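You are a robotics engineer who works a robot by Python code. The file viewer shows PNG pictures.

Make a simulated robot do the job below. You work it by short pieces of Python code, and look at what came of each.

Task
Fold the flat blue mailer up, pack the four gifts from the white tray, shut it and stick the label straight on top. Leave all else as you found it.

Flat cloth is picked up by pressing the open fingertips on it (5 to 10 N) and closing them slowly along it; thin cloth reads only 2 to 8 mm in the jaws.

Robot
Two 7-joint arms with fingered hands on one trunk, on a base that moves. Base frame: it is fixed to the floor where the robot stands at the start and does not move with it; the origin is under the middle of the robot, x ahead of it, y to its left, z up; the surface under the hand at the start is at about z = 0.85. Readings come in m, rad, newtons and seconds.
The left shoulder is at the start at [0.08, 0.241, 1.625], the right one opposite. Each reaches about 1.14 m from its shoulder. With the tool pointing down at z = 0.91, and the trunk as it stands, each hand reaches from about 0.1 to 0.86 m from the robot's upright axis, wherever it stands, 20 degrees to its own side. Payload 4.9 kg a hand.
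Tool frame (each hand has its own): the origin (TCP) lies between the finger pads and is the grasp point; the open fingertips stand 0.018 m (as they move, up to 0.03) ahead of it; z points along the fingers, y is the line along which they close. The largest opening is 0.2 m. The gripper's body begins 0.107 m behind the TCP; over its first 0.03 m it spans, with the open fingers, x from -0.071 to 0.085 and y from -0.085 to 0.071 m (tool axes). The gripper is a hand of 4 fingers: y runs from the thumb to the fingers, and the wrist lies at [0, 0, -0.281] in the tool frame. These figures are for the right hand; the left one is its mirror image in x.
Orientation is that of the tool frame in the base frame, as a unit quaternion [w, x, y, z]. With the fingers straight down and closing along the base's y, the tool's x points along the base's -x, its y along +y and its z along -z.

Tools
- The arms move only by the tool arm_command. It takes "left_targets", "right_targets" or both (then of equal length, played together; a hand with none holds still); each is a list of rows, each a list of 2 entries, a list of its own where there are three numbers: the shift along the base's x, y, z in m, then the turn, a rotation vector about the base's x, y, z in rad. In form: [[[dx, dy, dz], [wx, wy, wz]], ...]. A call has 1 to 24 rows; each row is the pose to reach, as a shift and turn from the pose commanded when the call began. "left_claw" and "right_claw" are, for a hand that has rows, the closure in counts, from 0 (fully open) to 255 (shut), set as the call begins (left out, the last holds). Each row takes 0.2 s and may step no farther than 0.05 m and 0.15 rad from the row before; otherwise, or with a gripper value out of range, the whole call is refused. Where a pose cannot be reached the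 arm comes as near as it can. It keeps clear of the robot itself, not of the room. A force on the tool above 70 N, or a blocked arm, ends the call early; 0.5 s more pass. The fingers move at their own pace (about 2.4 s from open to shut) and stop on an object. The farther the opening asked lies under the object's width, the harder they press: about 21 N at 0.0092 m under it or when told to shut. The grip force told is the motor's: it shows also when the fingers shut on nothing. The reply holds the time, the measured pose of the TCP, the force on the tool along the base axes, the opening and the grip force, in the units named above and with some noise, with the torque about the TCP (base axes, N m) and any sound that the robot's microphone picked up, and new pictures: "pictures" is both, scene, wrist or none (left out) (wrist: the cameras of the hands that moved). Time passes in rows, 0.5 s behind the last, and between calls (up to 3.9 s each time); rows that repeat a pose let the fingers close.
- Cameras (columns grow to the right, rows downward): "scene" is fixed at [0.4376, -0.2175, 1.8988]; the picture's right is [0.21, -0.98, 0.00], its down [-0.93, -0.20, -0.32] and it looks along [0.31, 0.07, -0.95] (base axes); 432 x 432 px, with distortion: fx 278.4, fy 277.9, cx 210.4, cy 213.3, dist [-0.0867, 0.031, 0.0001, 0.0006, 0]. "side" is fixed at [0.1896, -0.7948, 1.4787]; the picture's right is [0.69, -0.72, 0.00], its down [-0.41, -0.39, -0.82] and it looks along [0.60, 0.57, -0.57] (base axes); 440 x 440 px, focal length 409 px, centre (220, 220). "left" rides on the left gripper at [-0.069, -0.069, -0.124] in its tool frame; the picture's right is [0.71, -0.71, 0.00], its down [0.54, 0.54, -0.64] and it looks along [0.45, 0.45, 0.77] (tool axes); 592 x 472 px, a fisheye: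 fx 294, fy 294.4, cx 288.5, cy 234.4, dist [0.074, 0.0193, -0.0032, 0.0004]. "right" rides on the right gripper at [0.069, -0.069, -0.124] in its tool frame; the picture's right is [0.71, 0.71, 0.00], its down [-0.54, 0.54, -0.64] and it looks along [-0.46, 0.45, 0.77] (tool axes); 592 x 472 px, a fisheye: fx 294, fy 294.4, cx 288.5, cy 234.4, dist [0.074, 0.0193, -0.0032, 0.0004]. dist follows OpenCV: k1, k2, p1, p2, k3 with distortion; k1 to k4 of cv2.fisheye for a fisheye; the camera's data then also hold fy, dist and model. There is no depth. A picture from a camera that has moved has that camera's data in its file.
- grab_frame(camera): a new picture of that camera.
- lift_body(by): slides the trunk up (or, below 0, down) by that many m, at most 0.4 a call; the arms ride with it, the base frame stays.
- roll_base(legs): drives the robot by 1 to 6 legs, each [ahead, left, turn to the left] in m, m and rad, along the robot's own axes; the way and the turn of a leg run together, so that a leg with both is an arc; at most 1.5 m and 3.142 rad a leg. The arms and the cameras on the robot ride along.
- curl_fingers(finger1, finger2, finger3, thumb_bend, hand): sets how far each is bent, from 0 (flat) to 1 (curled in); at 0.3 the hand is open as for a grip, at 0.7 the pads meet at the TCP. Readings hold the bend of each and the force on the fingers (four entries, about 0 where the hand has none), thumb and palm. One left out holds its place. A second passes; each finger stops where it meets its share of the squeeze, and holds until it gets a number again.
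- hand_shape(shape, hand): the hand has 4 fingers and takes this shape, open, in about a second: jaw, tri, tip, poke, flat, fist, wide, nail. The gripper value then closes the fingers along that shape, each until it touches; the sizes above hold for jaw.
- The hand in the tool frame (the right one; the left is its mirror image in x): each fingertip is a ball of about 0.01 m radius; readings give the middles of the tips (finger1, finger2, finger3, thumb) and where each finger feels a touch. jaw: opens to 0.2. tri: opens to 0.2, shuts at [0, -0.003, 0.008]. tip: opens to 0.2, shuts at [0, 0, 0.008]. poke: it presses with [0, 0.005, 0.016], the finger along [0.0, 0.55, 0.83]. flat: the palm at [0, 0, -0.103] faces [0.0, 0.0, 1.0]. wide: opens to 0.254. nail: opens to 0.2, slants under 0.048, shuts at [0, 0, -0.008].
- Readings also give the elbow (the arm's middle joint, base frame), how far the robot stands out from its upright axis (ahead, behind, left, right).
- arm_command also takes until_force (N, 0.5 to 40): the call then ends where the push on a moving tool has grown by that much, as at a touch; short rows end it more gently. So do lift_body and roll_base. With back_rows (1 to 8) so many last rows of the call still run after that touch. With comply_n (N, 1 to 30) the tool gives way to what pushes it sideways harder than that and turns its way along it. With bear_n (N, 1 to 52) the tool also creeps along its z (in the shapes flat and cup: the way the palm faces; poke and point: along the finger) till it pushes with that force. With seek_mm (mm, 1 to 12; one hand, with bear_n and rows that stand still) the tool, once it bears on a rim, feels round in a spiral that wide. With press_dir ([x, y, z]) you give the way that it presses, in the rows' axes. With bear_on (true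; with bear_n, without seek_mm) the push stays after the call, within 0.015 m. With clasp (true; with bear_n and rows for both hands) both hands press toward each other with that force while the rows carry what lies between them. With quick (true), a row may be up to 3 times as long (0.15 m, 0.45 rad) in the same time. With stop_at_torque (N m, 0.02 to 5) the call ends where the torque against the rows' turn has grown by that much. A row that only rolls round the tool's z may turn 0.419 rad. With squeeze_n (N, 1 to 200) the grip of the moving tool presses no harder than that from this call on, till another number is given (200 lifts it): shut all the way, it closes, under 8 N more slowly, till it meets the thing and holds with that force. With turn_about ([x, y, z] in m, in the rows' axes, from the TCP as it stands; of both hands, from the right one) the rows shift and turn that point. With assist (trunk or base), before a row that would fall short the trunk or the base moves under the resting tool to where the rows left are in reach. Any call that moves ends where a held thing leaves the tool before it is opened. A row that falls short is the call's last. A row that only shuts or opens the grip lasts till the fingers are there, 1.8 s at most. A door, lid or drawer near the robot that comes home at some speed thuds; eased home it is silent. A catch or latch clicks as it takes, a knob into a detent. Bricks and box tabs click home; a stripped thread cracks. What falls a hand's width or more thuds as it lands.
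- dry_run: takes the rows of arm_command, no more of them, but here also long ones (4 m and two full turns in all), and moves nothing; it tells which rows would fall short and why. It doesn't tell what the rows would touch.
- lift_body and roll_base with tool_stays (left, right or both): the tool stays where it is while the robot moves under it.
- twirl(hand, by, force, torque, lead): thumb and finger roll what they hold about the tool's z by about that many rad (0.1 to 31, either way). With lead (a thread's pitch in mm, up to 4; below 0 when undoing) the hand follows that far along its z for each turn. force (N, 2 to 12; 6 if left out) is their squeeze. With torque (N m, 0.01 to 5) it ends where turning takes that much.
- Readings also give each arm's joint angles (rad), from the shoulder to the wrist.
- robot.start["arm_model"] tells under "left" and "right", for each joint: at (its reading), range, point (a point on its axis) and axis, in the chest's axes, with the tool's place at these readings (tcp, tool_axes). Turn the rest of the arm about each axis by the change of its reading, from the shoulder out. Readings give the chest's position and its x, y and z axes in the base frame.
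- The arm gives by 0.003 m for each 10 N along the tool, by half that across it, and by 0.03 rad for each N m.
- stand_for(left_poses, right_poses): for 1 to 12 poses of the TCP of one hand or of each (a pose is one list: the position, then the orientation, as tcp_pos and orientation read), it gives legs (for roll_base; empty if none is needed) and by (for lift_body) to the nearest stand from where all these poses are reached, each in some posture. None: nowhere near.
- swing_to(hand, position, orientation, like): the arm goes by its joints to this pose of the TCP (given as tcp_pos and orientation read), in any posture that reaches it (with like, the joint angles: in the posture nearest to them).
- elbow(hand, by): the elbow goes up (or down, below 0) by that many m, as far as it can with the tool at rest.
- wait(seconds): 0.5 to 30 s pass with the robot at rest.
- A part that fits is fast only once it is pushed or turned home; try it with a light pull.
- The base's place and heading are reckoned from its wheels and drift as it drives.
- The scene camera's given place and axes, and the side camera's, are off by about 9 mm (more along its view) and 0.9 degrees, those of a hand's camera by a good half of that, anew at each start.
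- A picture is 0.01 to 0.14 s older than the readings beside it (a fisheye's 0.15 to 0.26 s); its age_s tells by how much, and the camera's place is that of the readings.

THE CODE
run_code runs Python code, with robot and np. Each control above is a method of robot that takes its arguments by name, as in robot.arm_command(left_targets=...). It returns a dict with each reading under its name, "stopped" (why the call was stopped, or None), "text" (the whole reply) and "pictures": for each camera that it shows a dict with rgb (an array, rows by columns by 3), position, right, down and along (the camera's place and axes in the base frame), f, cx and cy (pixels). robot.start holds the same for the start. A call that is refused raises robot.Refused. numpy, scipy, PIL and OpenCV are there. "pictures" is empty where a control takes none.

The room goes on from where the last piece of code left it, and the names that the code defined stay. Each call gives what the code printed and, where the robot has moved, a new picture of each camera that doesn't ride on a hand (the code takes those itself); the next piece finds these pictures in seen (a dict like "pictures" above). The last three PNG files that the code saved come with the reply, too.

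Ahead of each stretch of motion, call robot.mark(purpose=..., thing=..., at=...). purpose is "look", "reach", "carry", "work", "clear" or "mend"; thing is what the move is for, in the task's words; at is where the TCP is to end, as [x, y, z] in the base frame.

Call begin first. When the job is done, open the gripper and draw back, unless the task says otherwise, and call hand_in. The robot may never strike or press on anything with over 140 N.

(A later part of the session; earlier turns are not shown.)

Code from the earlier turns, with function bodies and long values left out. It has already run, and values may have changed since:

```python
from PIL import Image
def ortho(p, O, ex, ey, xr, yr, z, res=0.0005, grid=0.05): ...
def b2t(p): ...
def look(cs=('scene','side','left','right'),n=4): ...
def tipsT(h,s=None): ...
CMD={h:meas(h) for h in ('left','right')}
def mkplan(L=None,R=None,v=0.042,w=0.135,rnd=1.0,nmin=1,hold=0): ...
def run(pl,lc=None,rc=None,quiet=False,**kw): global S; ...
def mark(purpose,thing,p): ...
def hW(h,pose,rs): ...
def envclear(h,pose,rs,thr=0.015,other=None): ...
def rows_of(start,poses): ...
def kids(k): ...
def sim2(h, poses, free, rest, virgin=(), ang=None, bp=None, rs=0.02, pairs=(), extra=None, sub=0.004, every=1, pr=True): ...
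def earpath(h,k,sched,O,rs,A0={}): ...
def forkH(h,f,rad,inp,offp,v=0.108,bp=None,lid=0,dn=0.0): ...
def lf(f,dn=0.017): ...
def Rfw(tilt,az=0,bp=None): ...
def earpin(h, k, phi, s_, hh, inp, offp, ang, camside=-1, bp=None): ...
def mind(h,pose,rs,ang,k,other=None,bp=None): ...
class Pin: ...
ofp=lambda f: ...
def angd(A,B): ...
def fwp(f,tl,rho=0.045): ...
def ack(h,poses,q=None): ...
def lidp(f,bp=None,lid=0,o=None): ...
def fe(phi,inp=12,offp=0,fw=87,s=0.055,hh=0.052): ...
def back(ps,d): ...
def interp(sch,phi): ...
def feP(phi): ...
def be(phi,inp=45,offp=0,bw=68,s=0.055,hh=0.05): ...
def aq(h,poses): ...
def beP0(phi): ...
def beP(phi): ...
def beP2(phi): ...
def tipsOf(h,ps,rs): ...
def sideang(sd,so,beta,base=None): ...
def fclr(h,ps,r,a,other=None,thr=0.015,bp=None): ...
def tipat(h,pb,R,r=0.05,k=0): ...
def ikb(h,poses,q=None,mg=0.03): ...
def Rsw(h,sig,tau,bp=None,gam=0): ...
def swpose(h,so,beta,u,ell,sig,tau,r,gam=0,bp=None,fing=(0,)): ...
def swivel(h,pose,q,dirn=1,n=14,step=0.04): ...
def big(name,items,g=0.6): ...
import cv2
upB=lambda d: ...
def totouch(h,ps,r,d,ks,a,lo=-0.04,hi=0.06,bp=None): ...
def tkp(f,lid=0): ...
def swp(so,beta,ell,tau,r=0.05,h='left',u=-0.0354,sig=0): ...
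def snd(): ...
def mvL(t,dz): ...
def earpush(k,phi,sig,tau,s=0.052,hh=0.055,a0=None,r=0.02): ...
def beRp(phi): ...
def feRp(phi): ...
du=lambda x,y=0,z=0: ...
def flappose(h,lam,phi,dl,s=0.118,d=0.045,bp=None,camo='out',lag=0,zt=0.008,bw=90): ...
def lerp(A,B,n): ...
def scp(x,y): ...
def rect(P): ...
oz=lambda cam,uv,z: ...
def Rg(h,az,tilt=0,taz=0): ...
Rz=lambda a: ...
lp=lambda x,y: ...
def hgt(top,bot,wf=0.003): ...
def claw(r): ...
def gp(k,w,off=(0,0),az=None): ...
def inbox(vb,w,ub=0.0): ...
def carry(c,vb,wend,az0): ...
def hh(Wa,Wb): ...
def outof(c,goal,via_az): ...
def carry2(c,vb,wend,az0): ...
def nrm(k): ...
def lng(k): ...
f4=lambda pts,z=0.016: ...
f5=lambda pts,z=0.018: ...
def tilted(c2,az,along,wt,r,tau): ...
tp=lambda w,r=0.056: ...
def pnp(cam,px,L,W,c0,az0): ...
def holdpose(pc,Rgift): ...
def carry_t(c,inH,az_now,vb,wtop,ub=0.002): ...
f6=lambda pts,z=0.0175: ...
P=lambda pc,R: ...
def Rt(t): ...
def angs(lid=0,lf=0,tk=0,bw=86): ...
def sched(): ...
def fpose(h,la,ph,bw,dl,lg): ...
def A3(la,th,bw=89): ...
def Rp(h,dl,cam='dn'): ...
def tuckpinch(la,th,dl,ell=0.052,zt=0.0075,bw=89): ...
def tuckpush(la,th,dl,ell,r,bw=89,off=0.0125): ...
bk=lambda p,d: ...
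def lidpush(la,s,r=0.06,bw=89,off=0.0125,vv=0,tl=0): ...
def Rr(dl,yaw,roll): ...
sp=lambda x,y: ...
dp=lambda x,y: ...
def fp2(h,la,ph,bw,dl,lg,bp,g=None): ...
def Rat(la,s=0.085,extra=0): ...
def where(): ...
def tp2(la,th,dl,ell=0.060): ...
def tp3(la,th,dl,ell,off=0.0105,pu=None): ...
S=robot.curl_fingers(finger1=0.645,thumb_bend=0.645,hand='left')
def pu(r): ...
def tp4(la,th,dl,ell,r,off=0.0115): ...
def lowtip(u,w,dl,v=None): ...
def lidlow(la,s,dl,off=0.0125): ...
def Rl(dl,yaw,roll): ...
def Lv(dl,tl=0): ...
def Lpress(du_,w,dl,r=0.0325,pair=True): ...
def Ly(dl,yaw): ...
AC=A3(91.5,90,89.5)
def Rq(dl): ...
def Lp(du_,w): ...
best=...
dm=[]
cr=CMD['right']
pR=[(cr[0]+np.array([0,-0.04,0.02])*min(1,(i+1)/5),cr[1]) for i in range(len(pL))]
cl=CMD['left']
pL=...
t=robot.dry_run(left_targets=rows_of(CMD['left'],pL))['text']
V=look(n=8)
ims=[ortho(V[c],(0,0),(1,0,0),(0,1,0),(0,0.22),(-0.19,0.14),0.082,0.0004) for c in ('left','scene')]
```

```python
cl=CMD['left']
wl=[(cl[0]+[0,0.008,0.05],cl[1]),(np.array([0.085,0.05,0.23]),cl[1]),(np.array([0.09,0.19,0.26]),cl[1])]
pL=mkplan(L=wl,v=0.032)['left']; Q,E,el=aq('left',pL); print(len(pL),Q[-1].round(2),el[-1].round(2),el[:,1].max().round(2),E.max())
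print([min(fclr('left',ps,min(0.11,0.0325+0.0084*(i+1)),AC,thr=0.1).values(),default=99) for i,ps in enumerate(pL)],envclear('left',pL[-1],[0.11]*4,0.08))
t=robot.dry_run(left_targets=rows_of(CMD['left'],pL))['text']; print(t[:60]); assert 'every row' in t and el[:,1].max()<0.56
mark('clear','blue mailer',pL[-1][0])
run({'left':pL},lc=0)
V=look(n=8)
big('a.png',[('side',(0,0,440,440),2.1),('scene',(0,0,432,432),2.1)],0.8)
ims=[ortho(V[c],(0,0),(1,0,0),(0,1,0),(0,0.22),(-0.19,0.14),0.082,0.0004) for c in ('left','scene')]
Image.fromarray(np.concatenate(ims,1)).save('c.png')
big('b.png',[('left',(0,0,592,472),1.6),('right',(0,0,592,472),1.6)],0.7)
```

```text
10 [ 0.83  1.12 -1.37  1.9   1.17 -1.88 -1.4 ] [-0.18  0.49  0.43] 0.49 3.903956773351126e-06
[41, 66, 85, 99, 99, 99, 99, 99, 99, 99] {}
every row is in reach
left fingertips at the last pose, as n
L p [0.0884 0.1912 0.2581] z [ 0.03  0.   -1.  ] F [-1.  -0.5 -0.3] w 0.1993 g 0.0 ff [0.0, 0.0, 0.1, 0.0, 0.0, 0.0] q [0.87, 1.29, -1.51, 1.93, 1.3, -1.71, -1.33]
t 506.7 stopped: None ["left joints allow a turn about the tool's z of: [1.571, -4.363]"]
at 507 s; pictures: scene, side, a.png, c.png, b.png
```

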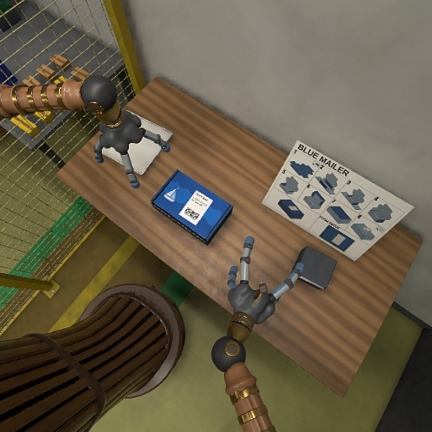

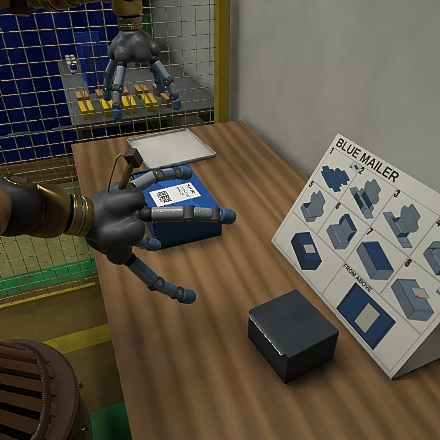

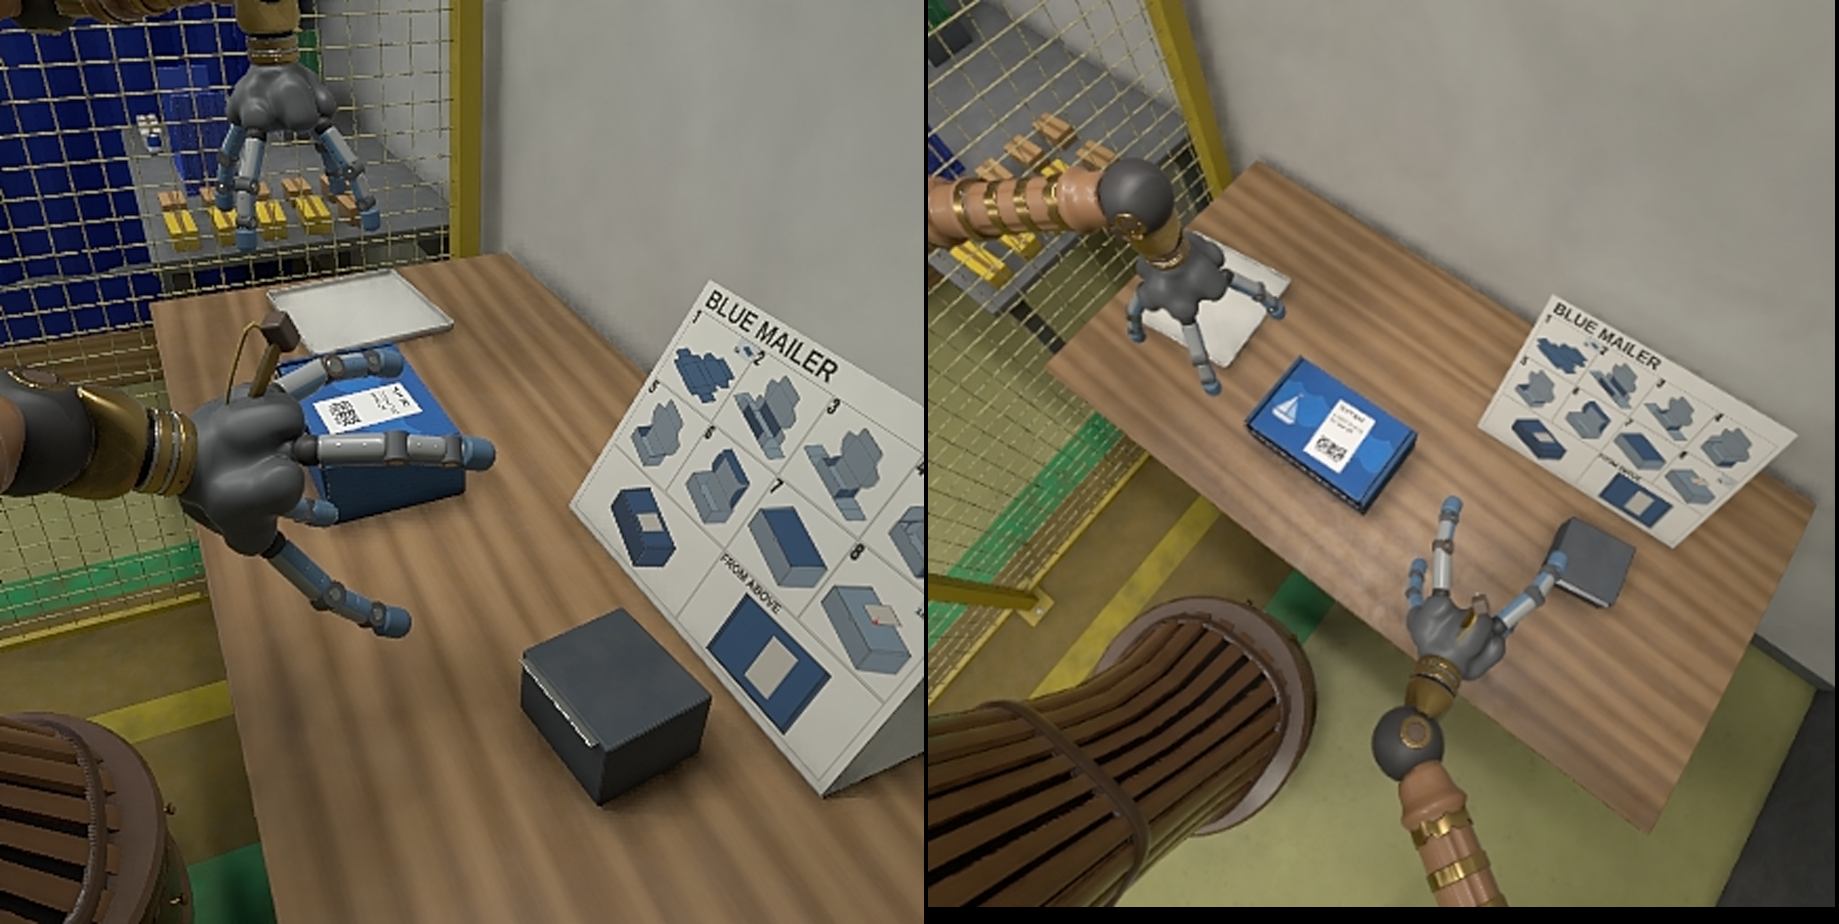

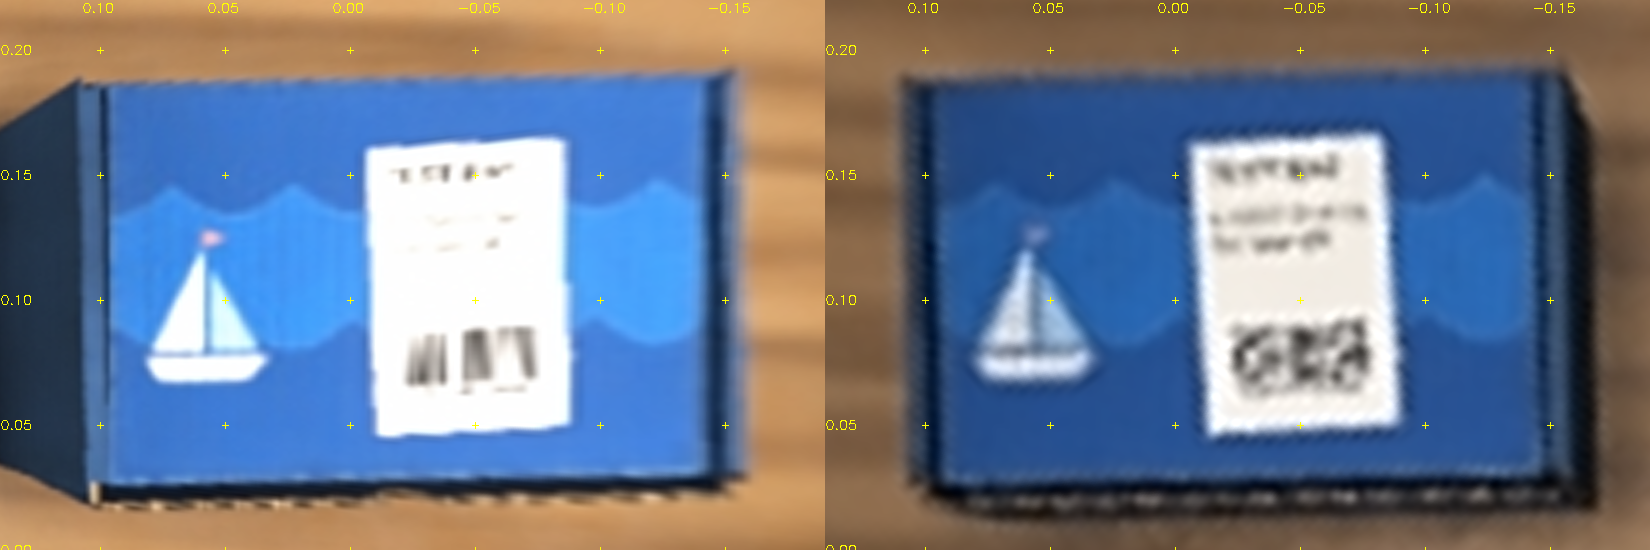

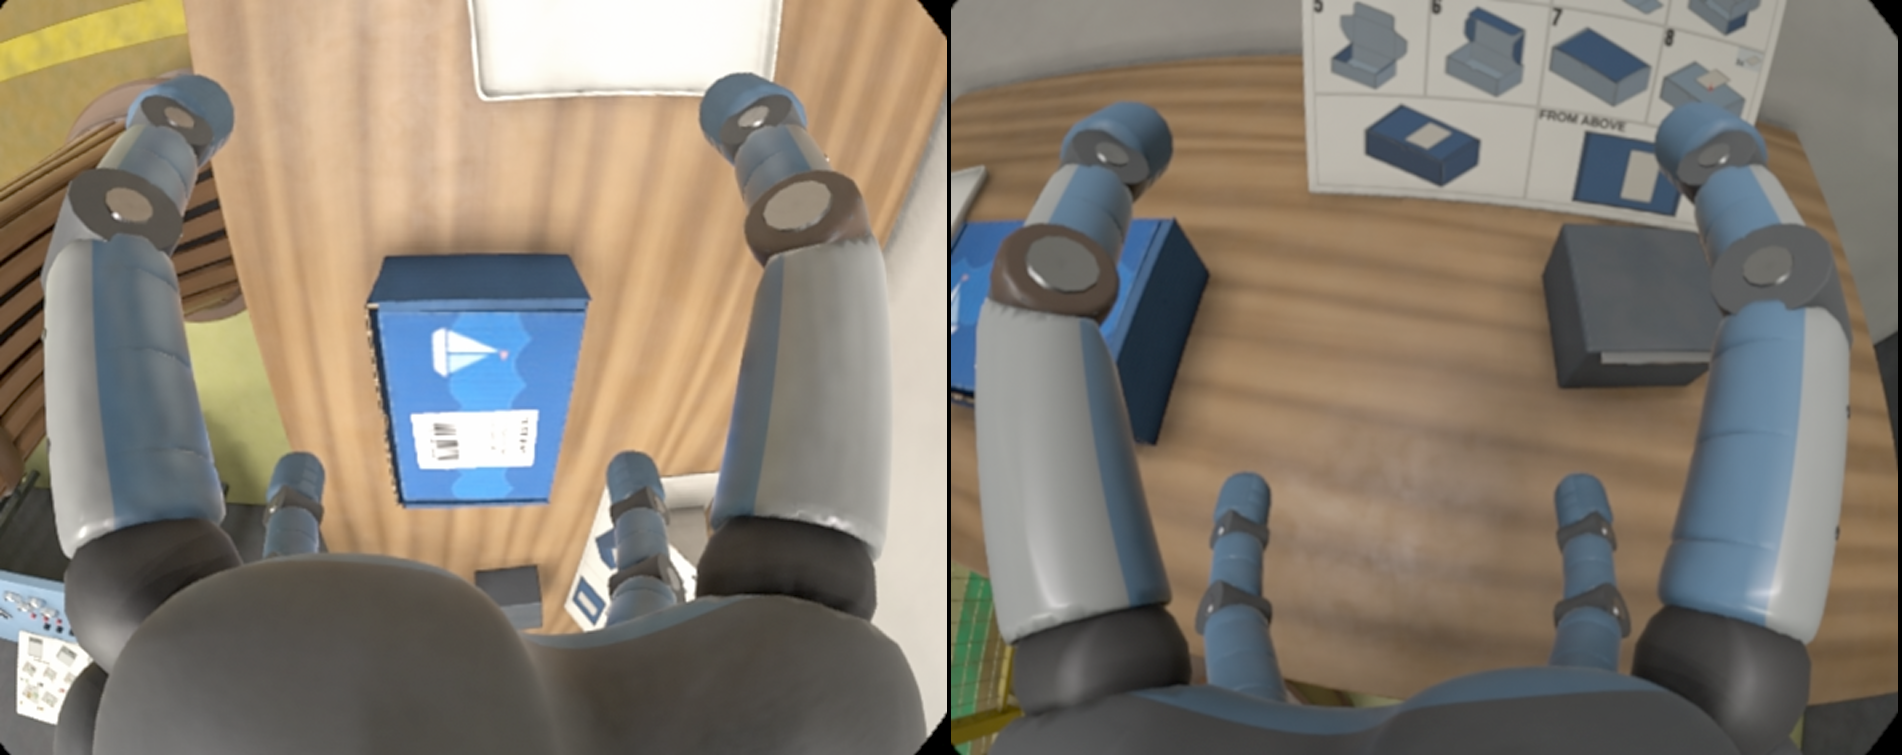

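```python
P0=robot.start['pictures']; print(P0.keys())
o=[]
for c in ('scene','side'):
    a=P0[c]['rgb'].astype(np.float32); b=V[c]['rgb'].astype(np.float32)
    o.append(cv2.resize(((a+b)/2).astype(np.uint8),(880,880),interpolation=cv2.INTER_CUBIC))
Image.fromarray(np.concatenate(o,1)).save('a.png')
print(S['left_elbow'],b2t(np.array(S['left_elbow'])).round(3),S['right_grip_width'],S['left_grip_width'])
```

```text
dict_keys(['scene', 'right', 'left', 'side'])
[0.7599, 0.5506, 1.3393] [-0.171  0.518  0.491] 0.1987 0.1993
at 507 s; pictures: a.png
```

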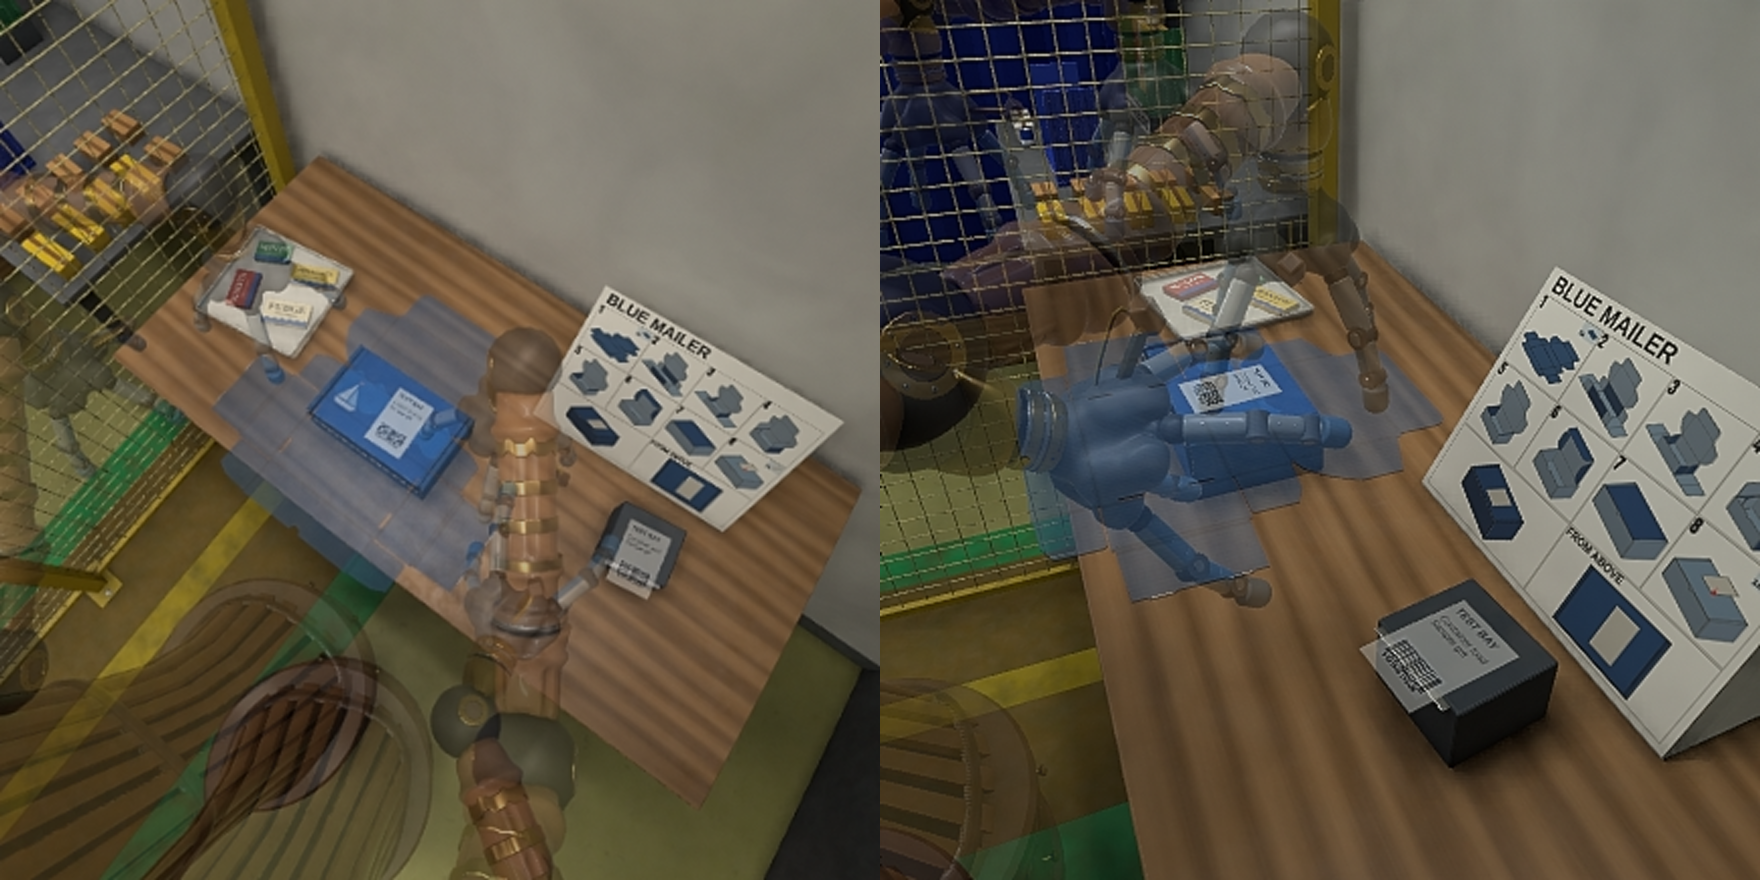

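Request:
hand_in()

```text
Handed in.
```

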